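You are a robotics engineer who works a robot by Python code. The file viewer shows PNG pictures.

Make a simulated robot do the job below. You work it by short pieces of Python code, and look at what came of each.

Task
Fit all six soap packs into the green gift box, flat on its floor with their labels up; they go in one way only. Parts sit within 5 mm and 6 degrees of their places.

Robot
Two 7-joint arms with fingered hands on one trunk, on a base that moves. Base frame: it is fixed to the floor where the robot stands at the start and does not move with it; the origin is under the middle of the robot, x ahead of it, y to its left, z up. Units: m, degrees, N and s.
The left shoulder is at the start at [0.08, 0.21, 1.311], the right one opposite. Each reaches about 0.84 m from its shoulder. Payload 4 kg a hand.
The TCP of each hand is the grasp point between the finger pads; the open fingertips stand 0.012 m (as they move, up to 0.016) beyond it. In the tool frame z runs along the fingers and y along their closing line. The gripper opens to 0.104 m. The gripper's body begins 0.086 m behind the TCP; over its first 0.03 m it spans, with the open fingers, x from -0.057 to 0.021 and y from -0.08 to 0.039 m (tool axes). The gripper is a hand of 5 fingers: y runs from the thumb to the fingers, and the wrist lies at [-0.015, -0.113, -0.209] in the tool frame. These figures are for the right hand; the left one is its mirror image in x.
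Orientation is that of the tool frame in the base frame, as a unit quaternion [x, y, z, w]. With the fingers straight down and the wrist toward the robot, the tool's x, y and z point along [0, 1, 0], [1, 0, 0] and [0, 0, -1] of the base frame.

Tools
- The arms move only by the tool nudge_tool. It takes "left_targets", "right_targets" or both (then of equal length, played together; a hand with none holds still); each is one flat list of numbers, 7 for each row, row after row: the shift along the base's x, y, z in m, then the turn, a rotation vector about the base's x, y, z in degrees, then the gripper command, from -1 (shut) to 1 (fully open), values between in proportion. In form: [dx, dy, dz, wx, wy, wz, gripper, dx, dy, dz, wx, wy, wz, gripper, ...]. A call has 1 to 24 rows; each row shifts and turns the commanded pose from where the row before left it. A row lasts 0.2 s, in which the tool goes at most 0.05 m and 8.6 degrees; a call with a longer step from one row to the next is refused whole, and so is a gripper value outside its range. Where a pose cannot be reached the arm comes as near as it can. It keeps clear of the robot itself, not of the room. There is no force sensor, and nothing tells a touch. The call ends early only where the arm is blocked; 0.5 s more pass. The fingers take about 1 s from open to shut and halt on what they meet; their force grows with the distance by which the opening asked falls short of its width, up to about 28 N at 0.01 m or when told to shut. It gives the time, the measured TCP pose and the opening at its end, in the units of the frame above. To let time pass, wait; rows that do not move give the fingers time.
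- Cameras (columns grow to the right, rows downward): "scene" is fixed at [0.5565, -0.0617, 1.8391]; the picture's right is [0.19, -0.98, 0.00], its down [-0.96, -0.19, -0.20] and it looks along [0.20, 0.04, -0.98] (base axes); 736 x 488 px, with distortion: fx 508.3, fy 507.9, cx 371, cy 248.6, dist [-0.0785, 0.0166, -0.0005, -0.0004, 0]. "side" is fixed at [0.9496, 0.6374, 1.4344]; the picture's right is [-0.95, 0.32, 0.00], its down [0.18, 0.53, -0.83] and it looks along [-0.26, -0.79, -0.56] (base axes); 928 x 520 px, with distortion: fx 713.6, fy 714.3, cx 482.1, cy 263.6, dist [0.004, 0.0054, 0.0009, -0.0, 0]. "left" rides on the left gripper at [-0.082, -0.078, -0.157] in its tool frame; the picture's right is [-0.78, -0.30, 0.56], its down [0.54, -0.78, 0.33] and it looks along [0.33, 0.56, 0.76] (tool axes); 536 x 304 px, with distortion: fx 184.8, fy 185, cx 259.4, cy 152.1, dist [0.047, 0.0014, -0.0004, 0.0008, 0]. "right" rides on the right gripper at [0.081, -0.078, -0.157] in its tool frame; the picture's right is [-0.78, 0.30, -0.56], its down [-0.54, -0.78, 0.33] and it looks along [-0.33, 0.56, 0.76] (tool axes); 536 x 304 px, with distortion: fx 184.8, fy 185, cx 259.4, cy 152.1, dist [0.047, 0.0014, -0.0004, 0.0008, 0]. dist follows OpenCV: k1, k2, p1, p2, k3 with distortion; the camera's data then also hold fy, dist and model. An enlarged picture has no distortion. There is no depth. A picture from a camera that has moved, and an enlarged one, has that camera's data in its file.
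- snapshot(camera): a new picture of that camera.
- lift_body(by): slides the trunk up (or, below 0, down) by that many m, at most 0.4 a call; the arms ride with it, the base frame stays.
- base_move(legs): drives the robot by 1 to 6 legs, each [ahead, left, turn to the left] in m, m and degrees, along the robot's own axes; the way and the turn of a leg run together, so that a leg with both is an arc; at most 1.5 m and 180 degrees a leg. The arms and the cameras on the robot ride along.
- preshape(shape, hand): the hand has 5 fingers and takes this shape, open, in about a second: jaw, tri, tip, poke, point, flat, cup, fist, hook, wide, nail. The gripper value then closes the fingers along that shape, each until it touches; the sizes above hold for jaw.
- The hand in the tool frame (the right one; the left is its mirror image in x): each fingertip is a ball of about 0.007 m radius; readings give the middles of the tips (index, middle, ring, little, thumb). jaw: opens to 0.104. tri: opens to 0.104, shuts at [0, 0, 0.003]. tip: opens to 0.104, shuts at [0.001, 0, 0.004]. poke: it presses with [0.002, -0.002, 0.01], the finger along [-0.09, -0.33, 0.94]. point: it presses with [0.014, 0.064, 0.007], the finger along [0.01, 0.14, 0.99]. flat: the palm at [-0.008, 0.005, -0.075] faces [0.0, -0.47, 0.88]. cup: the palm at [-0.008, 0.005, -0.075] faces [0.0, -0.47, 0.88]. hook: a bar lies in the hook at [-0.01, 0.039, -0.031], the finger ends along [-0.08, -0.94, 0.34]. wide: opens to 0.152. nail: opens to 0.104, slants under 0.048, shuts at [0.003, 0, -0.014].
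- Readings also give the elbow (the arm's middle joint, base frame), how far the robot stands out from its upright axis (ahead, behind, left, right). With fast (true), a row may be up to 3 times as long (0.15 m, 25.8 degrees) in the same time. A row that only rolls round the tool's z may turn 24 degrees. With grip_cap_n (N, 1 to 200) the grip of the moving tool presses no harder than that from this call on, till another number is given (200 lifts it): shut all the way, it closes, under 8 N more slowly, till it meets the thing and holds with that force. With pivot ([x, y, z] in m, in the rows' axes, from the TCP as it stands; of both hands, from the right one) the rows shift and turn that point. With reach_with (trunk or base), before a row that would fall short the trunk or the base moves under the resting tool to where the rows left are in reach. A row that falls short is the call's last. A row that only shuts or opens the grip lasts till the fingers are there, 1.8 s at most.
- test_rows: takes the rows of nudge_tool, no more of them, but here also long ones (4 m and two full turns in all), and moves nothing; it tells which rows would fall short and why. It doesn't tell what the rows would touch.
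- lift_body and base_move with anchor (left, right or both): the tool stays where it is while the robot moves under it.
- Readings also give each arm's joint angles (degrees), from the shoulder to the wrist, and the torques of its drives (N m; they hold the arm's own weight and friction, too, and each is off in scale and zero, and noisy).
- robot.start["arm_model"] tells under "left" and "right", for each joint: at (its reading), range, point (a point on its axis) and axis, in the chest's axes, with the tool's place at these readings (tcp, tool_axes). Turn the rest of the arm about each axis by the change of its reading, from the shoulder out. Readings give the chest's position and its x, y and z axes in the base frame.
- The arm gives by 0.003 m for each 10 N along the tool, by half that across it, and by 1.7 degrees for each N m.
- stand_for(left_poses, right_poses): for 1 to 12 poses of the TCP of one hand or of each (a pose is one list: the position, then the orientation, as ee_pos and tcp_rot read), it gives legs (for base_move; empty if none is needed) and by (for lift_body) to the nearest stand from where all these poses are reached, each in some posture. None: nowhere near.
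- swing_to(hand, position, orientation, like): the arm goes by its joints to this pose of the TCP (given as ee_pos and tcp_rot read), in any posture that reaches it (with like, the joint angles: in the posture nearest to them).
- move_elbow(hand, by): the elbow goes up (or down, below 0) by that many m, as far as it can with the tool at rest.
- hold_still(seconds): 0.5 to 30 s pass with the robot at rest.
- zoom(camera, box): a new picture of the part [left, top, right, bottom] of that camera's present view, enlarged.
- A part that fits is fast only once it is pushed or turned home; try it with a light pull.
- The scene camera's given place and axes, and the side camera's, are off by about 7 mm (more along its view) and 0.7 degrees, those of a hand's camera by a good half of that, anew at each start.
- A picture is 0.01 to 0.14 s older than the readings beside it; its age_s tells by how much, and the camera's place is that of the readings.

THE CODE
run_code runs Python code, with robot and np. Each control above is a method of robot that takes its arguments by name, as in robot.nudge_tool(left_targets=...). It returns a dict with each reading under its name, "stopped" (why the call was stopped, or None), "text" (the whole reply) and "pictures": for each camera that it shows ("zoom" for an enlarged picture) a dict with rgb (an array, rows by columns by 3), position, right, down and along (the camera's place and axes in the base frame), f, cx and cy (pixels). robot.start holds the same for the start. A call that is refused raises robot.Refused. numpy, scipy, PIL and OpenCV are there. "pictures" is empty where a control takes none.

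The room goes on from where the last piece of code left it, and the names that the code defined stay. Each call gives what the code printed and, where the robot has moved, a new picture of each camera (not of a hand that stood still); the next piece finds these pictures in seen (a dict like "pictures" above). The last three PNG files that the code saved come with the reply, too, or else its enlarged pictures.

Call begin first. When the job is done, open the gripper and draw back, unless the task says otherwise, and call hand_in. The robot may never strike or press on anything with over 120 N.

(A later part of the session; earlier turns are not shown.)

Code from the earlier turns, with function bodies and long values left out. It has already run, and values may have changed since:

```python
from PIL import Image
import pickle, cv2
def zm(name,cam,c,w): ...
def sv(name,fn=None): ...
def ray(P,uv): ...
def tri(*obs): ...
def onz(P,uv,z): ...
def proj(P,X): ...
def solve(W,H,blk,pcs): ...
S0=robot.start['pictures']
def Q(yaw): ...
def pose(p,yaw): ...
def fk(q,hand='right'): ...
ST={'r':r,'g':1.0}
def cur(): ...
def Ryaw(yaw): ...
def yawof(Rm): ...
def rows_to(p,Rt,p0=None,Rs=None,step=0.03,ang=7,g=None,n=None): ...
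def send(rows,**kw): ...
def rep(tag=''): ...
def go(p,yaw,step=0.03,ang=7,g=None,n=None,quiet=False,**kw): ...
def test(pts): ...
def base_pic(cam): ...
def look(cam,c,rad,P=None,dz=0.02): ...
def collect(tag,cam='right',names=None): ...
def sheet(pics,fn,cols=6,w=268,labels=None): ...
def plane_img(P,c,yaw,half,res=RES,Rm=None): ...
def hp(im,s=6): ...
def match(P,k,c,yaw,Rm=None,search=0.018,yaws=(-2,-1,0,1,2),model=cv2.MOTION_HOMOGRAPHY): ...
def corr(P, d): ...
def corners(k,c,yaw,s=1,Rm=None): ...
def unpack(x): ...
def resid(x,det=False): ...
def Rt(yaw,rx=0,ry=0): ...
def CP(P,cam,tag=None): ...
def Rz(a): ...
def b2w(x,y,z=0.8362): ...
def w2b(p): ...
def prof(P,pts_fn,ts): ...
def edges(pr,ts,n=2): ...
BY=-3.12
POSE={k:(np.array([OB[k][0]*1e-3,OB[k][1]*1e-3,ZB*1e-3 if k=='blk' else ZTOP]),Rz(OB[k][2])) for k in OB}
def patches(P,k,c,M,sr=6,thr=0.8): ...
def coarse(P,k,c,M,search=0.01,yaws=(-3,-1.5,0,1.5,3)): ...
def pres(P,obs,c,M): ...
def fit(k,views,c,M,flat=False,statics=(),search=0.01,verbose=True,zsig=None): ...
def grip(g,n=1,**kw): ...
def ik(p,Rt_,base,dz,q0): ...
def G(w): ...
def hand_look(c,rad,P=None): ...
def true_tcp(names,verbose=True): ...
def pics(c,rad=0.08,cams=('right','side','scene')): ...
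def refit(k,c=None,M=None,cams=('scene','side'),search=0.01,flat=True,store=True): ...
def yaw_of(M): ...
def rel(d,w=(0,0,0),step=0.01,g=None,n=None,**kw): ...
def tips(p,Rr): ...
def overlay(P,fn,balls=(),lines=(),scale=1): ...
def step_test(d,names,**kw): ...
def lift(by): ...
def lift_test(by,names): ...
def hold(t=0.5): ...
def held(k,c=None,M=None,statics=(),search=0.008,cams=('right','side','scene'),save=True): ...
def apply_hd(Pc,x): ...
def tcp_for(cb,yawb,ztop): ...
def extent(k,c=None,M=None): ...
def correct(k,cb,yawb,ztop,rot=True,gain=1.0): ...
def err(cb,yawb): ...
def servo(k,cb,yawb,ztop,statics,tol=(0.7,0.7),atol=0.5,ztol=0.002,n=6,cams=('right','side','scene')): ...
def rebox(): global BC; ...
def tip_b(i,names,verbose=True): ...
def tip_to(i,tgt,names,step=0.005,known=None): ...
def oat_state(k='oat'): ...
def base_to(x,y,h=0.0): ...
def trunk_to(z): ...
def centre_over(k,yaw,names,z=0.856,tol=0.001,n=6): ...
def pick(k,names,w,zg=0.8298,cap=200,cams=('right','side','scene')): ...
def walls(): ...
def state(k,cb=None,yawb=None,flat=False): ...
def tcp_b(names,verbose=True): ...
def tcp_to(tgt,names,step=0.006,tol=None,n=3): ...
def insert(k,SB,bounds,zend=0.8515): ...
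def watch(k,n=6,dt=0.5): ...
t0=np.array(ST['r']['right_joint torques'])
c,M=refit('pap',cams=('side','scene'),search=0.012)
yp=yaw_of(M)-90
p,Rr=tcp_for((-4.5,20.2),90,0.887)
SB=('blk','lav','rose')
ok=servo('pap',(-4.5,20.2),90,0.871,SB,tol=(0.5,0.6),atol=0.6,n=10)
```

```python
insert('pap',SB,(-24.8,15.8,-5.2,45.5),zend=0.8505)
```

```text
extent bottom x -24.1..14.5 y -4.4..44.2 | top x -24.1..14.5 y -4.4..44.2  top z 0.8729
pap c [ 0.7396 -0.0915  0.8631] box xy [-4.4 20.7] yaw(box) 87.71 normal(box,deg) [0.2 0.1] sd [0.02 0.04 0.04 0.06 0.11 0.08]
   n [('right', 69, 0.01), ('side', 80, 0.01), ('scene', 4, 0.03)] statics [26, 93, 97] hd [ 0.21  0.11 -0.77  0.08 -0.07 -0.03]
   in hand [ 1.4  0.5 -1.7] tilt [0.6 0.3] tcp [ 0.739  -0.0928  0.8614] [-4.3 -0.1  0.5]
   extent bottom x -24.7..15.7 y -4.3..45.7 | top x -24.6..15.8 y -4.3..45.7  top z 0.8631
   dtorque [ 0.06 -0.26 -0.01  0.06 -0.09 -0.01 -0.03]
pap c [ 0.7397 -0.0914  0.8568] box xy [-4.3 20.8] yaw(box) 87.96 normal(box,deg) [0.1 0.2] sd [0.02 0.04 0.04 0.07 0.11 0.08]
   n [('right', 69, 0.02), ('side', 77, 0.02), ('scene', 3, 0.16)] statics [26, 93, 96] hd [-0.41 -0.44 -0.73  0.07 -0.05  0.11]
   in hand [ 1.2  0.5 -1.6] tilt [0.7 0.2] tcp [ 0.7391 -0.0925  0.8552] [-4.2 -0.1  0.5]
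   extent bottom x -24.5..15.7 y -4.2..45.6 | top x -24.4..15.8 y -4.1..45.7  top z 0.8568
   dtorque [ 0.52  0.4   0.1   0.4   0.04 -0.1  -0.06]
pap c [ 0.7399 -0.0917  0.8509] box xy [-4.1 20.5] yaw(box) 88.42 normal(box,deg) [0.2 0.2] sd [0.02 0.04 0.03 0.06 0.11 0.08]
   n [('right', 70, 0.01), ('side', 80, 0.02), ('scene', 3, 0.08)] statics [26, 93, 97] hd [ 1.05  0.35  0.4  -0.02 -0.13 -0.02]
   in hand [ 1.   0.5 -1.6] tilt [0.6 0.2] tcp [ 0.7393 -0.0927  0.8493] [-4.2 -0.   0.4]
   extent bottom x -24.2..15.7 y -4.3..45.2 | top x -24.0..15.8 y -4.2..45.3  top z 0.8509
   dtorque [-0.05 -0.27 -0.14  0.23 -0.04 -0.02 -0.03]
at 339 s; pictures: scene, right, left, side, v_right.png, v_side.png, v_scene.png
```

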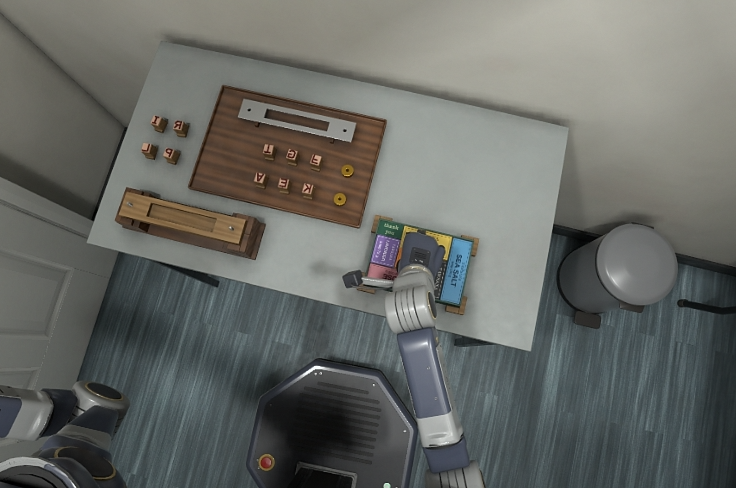

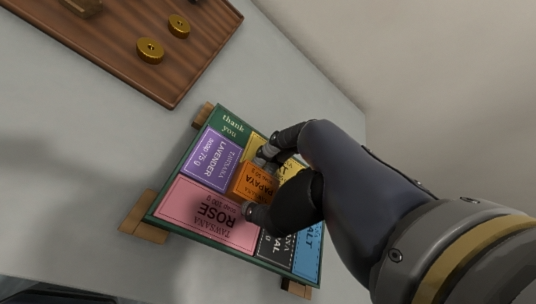

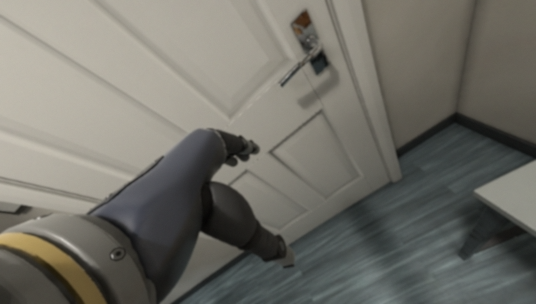

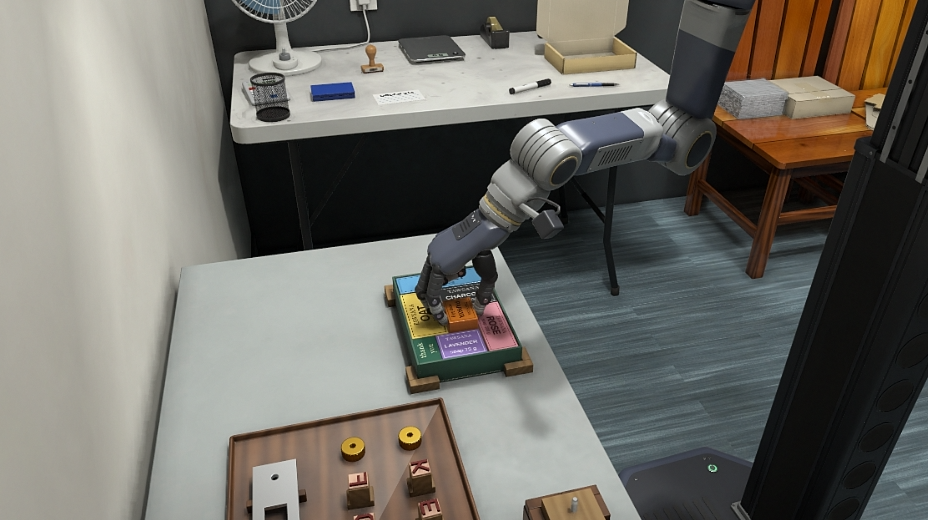

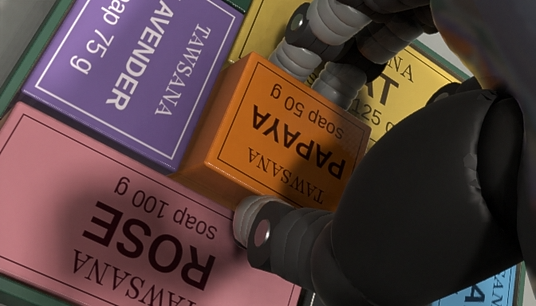

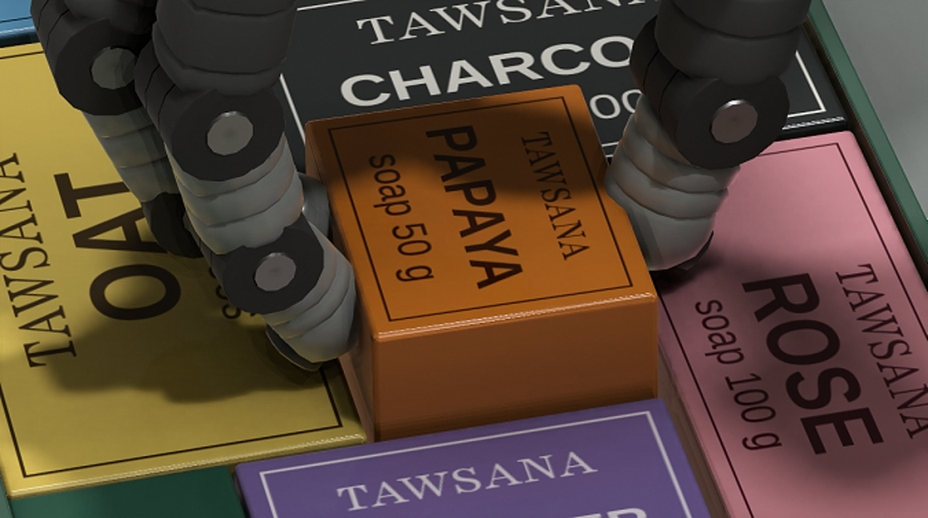

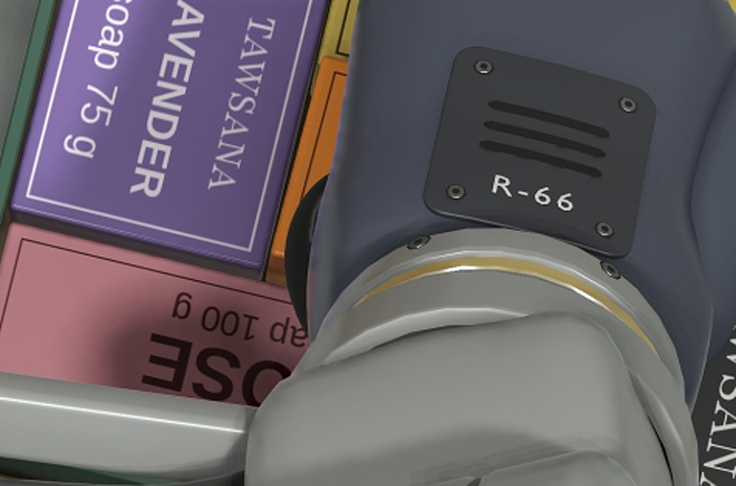

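```python
r=grip(G(0.050));hold(0.5)
rel([0,0,0.05],step=0.008)
go((0.66,-0.33,0.99),10,g=1.0);hold(1.0);rebox()
PLACE={'oat':((40,-5),-90),'salt':((0,-75),180),'lav':((5,70),180),'pap':((-5,20),90),'char':((-25,-30),180),'rose':((-45,45),90)}
res={}
for k,(cb,yw) in PLACE.items():
    xy,y=state(k,cb,yw);c,M=POSE[k]
    res[k]=(np.round(xy-cb,1),round((y-yw+180)%360-180,2),round(c[2],4),round(float(np.degrees(np.arccos(min(1,M[2,2])))),2))
for k,v in res.items(): print(k,'offset mm',v[0],'yaw',v[1],'top z',v[2],'tilt',v[3])
_=pics(b2w(0,0,0.835),0.125,('side','scene'))
a=S0['scene']['rgb'];b=robot.snapshot(camera='scene')['pictures']['scene']['rgb']
Image.fromarray(np.vstack([cv2.resize(x[30:360,80:690],None,fx=1.5,fy=1.5) for x in(a,b)])).save('cmp.png')
```

```text
tcp [ 0.6598 -0.3302  0.9901] ypr [ 9.73 -0.41  0.05] w 0.097 q [63.7, 16.9, -28.8, 114.1, 33.2, -97.3, -29.8] elb [0.3496, -0.2574, 0.9967]
blk c [ 0.797  -0.0452  0.8347] box xy [50.4 70.1] yaw(box) -89.93 normal(box,deg) [-0. -0.] sd [0.03 0.02 0.01 0.01 0.01 0.13]
   n [('scene', 26, 0.01), ('side', 26, 0.01)] statics [] hd [0. 0. 0. 0. 0. 0.]
box centre [ 0.7429 -0.1124  0.8362]
oat c [ 0.7833 -0.1189  0.8348] box xy [40.7 -4.2] yaw(box) -90.25 normal(box,deg) [ 0. -0.] sd [0.01 0.02 0.02 0.03 0.07 0.04]
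   n [('side', 137, 0.03), ('scene', 137, 0.04)] statics [] hd [ 0.  0.  0. -0.  0.  0.]
   extent bottom x 16.3..65.2 y -53.6..45.1 | top x 16.3..65.2 y -53.6..45.1  top z 0.8348
salt c [ 0.7385 -0.1878  0.8348] box xy [ -0.3 -75.5] yaw(box) 179.97 normal(box,deg) [ 0.  -0.1] sd [0.01 0.01 0.01 0.05 0.03 0.03]
   n [('side', 149, 0.01), ('scene', 149, 0.01)] statics [] hd [-0. -0.  0. -0. -0.  0.]
   extent bottom x -64.5..64.0 y -94.7..-56.1 | top x -64.5..64.0 y -94.7..-56.2  top z 0.8348
lav c [ 0.7526 -0.0423  0.8347] box xy [ 5.8 70.6] yaw(box) 179.53 normal(box,deg) [-0.  0.] sd [0.02 0.02 0.02 0.07 0.08 0.06]
   n [('side', 93, 0.03), ('scene', 93, 0.03)] statics [] hd [-0.  0.  0. -0.  0.  0.]
   extent bottom x -23.6..35.3 y 46.1..95.1 | top x -23.6..35.3 y 46.1..95.1  top z 0.8347
pap c [ 0.7395 -0.0925  0.8347] box xy [-4.4 19.7] yaw(box) 87.86 normal(box,deg) [-0.  -0.1] sd [0.02 0.02 0.02 0.07 0.12 0.07]
   n [('side', 80, 0.01), ('scene', 80, 0.02)] statics [] hd [ 0. -0. -0.  0. -0. -0.]
   extent bottom x -24.6..15.7 y -5.2..44.8 | top x -24.6..15.7 y -5.2..44.7  top z 0.8347
char c [ 0.7159 -0.1414  0.8348] box xy [-25.4 -30.4] yaw(box) -179.76 normal(box,deg) [-0. -0.] sd [0.01 0.02 0.02 0.05 0.05 0.04]
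   n [('side', 133, 0.03), ('scene', 133, 0.04)] statics [] hd [0. 0. 0. 0. 0. 0.]
   extent bottom x -64.7..14.0 y -54.8..-5.9 | top x -64.7..14.0 y -54.8..-5.9  top z 0.8348
rose c [ 0.7006 -0.0651  0.8348] box xy [-44.8  45. ] yaw(box) 89.86 normal(box,deg) [-0.   0.1] sd [0.01 0.02 0.02 0.05 0.11 0.04]
   n [('side', 104, 0.05), ('scene', 108, 0.06)] statics [] hd [ 0.  0. -0.  0.  0.  0.]
   extent bottom x -64.2..-25.4 y -4.4..94.2 | top x -64.2..-25.4 y -4.3..94.3  top z 0.8348
oat offset mm [0.7 0.8] yaw -0.25 top z 0.8348 tilt 0.02
salt offset mm [-0.3 -0.5] yaw -0.03 top z 0.8348 tilt 0.07
lav offset mm [0.8 0.6] yaw -0.47 top z 0.8347 tilt 0.03
pap offset mm [ 0.6 -0.3] yaw -2.14 top z 0.8347 tilt 0.12
char offset mm [-0.4 -0.4] yaw 0.24 top z 0.8348 tilt 0.04
rose offset mm [ 0.2 -0. ] yaw -0.14 top z 0.8348 tilt 0.11
at 366 s; pictures: scene, right, side, v_side.png, v_scene.png, cmp.png
```

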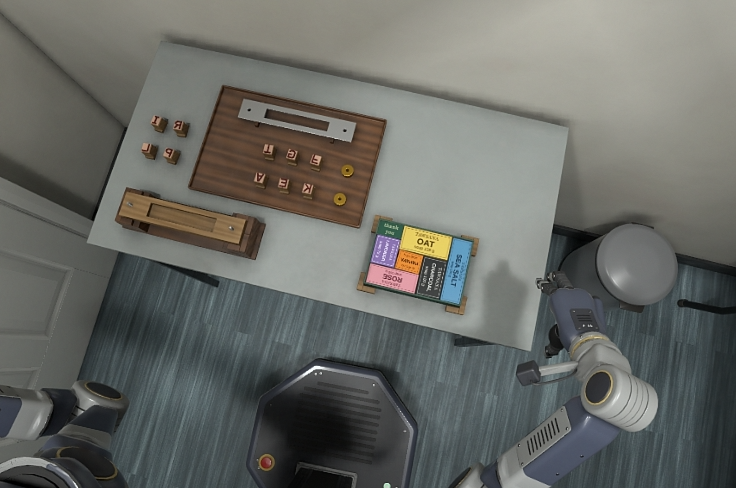

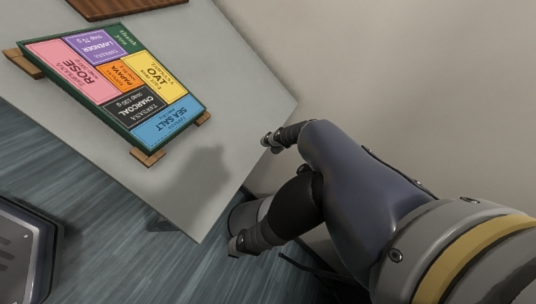

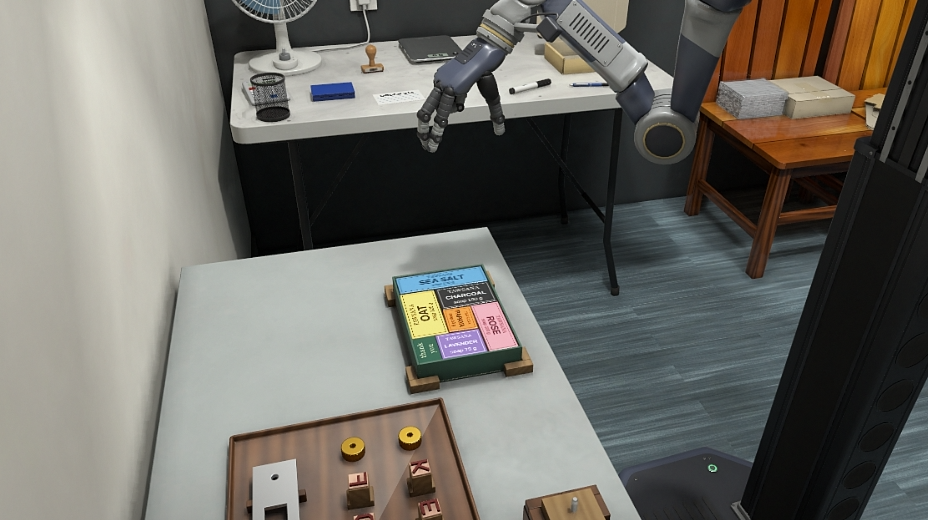

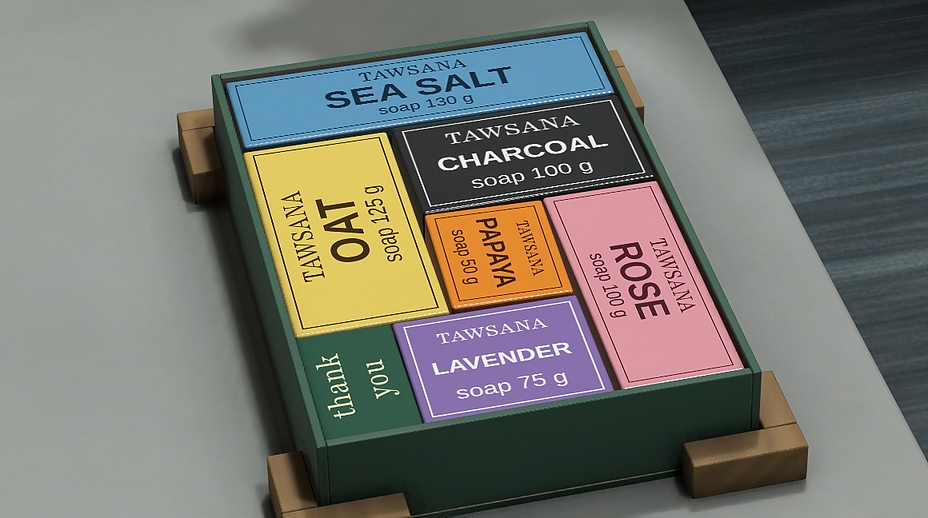

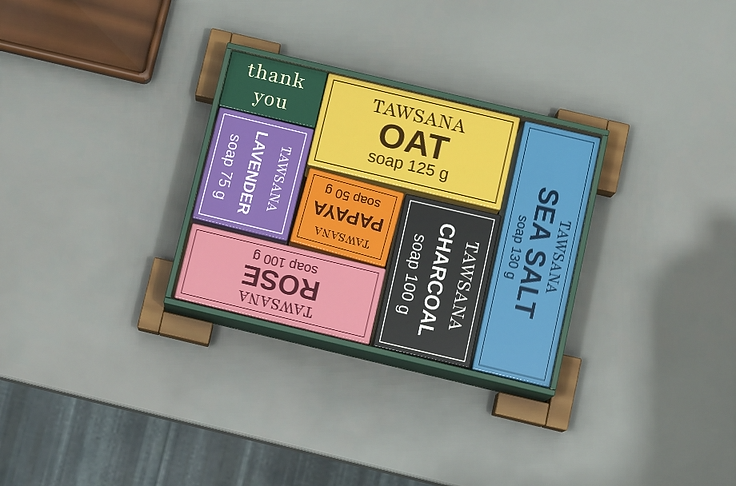

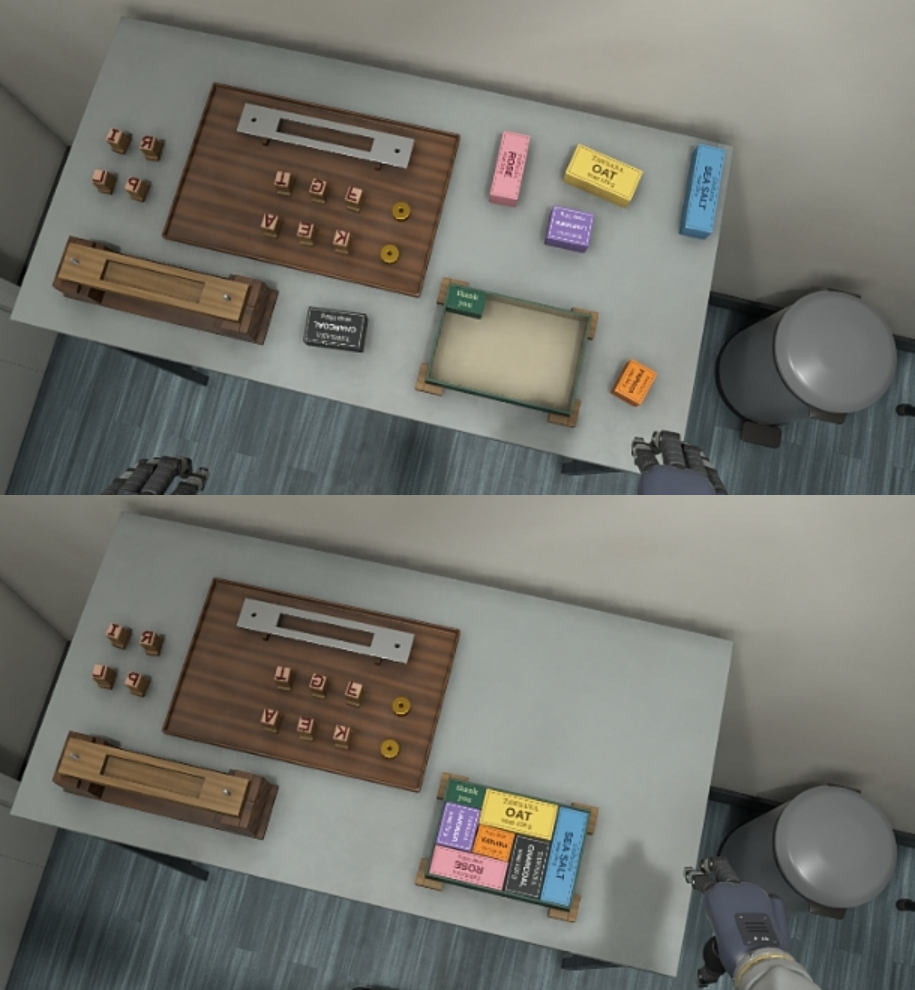

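Request:
hand_in()

```text
Handed in.
```

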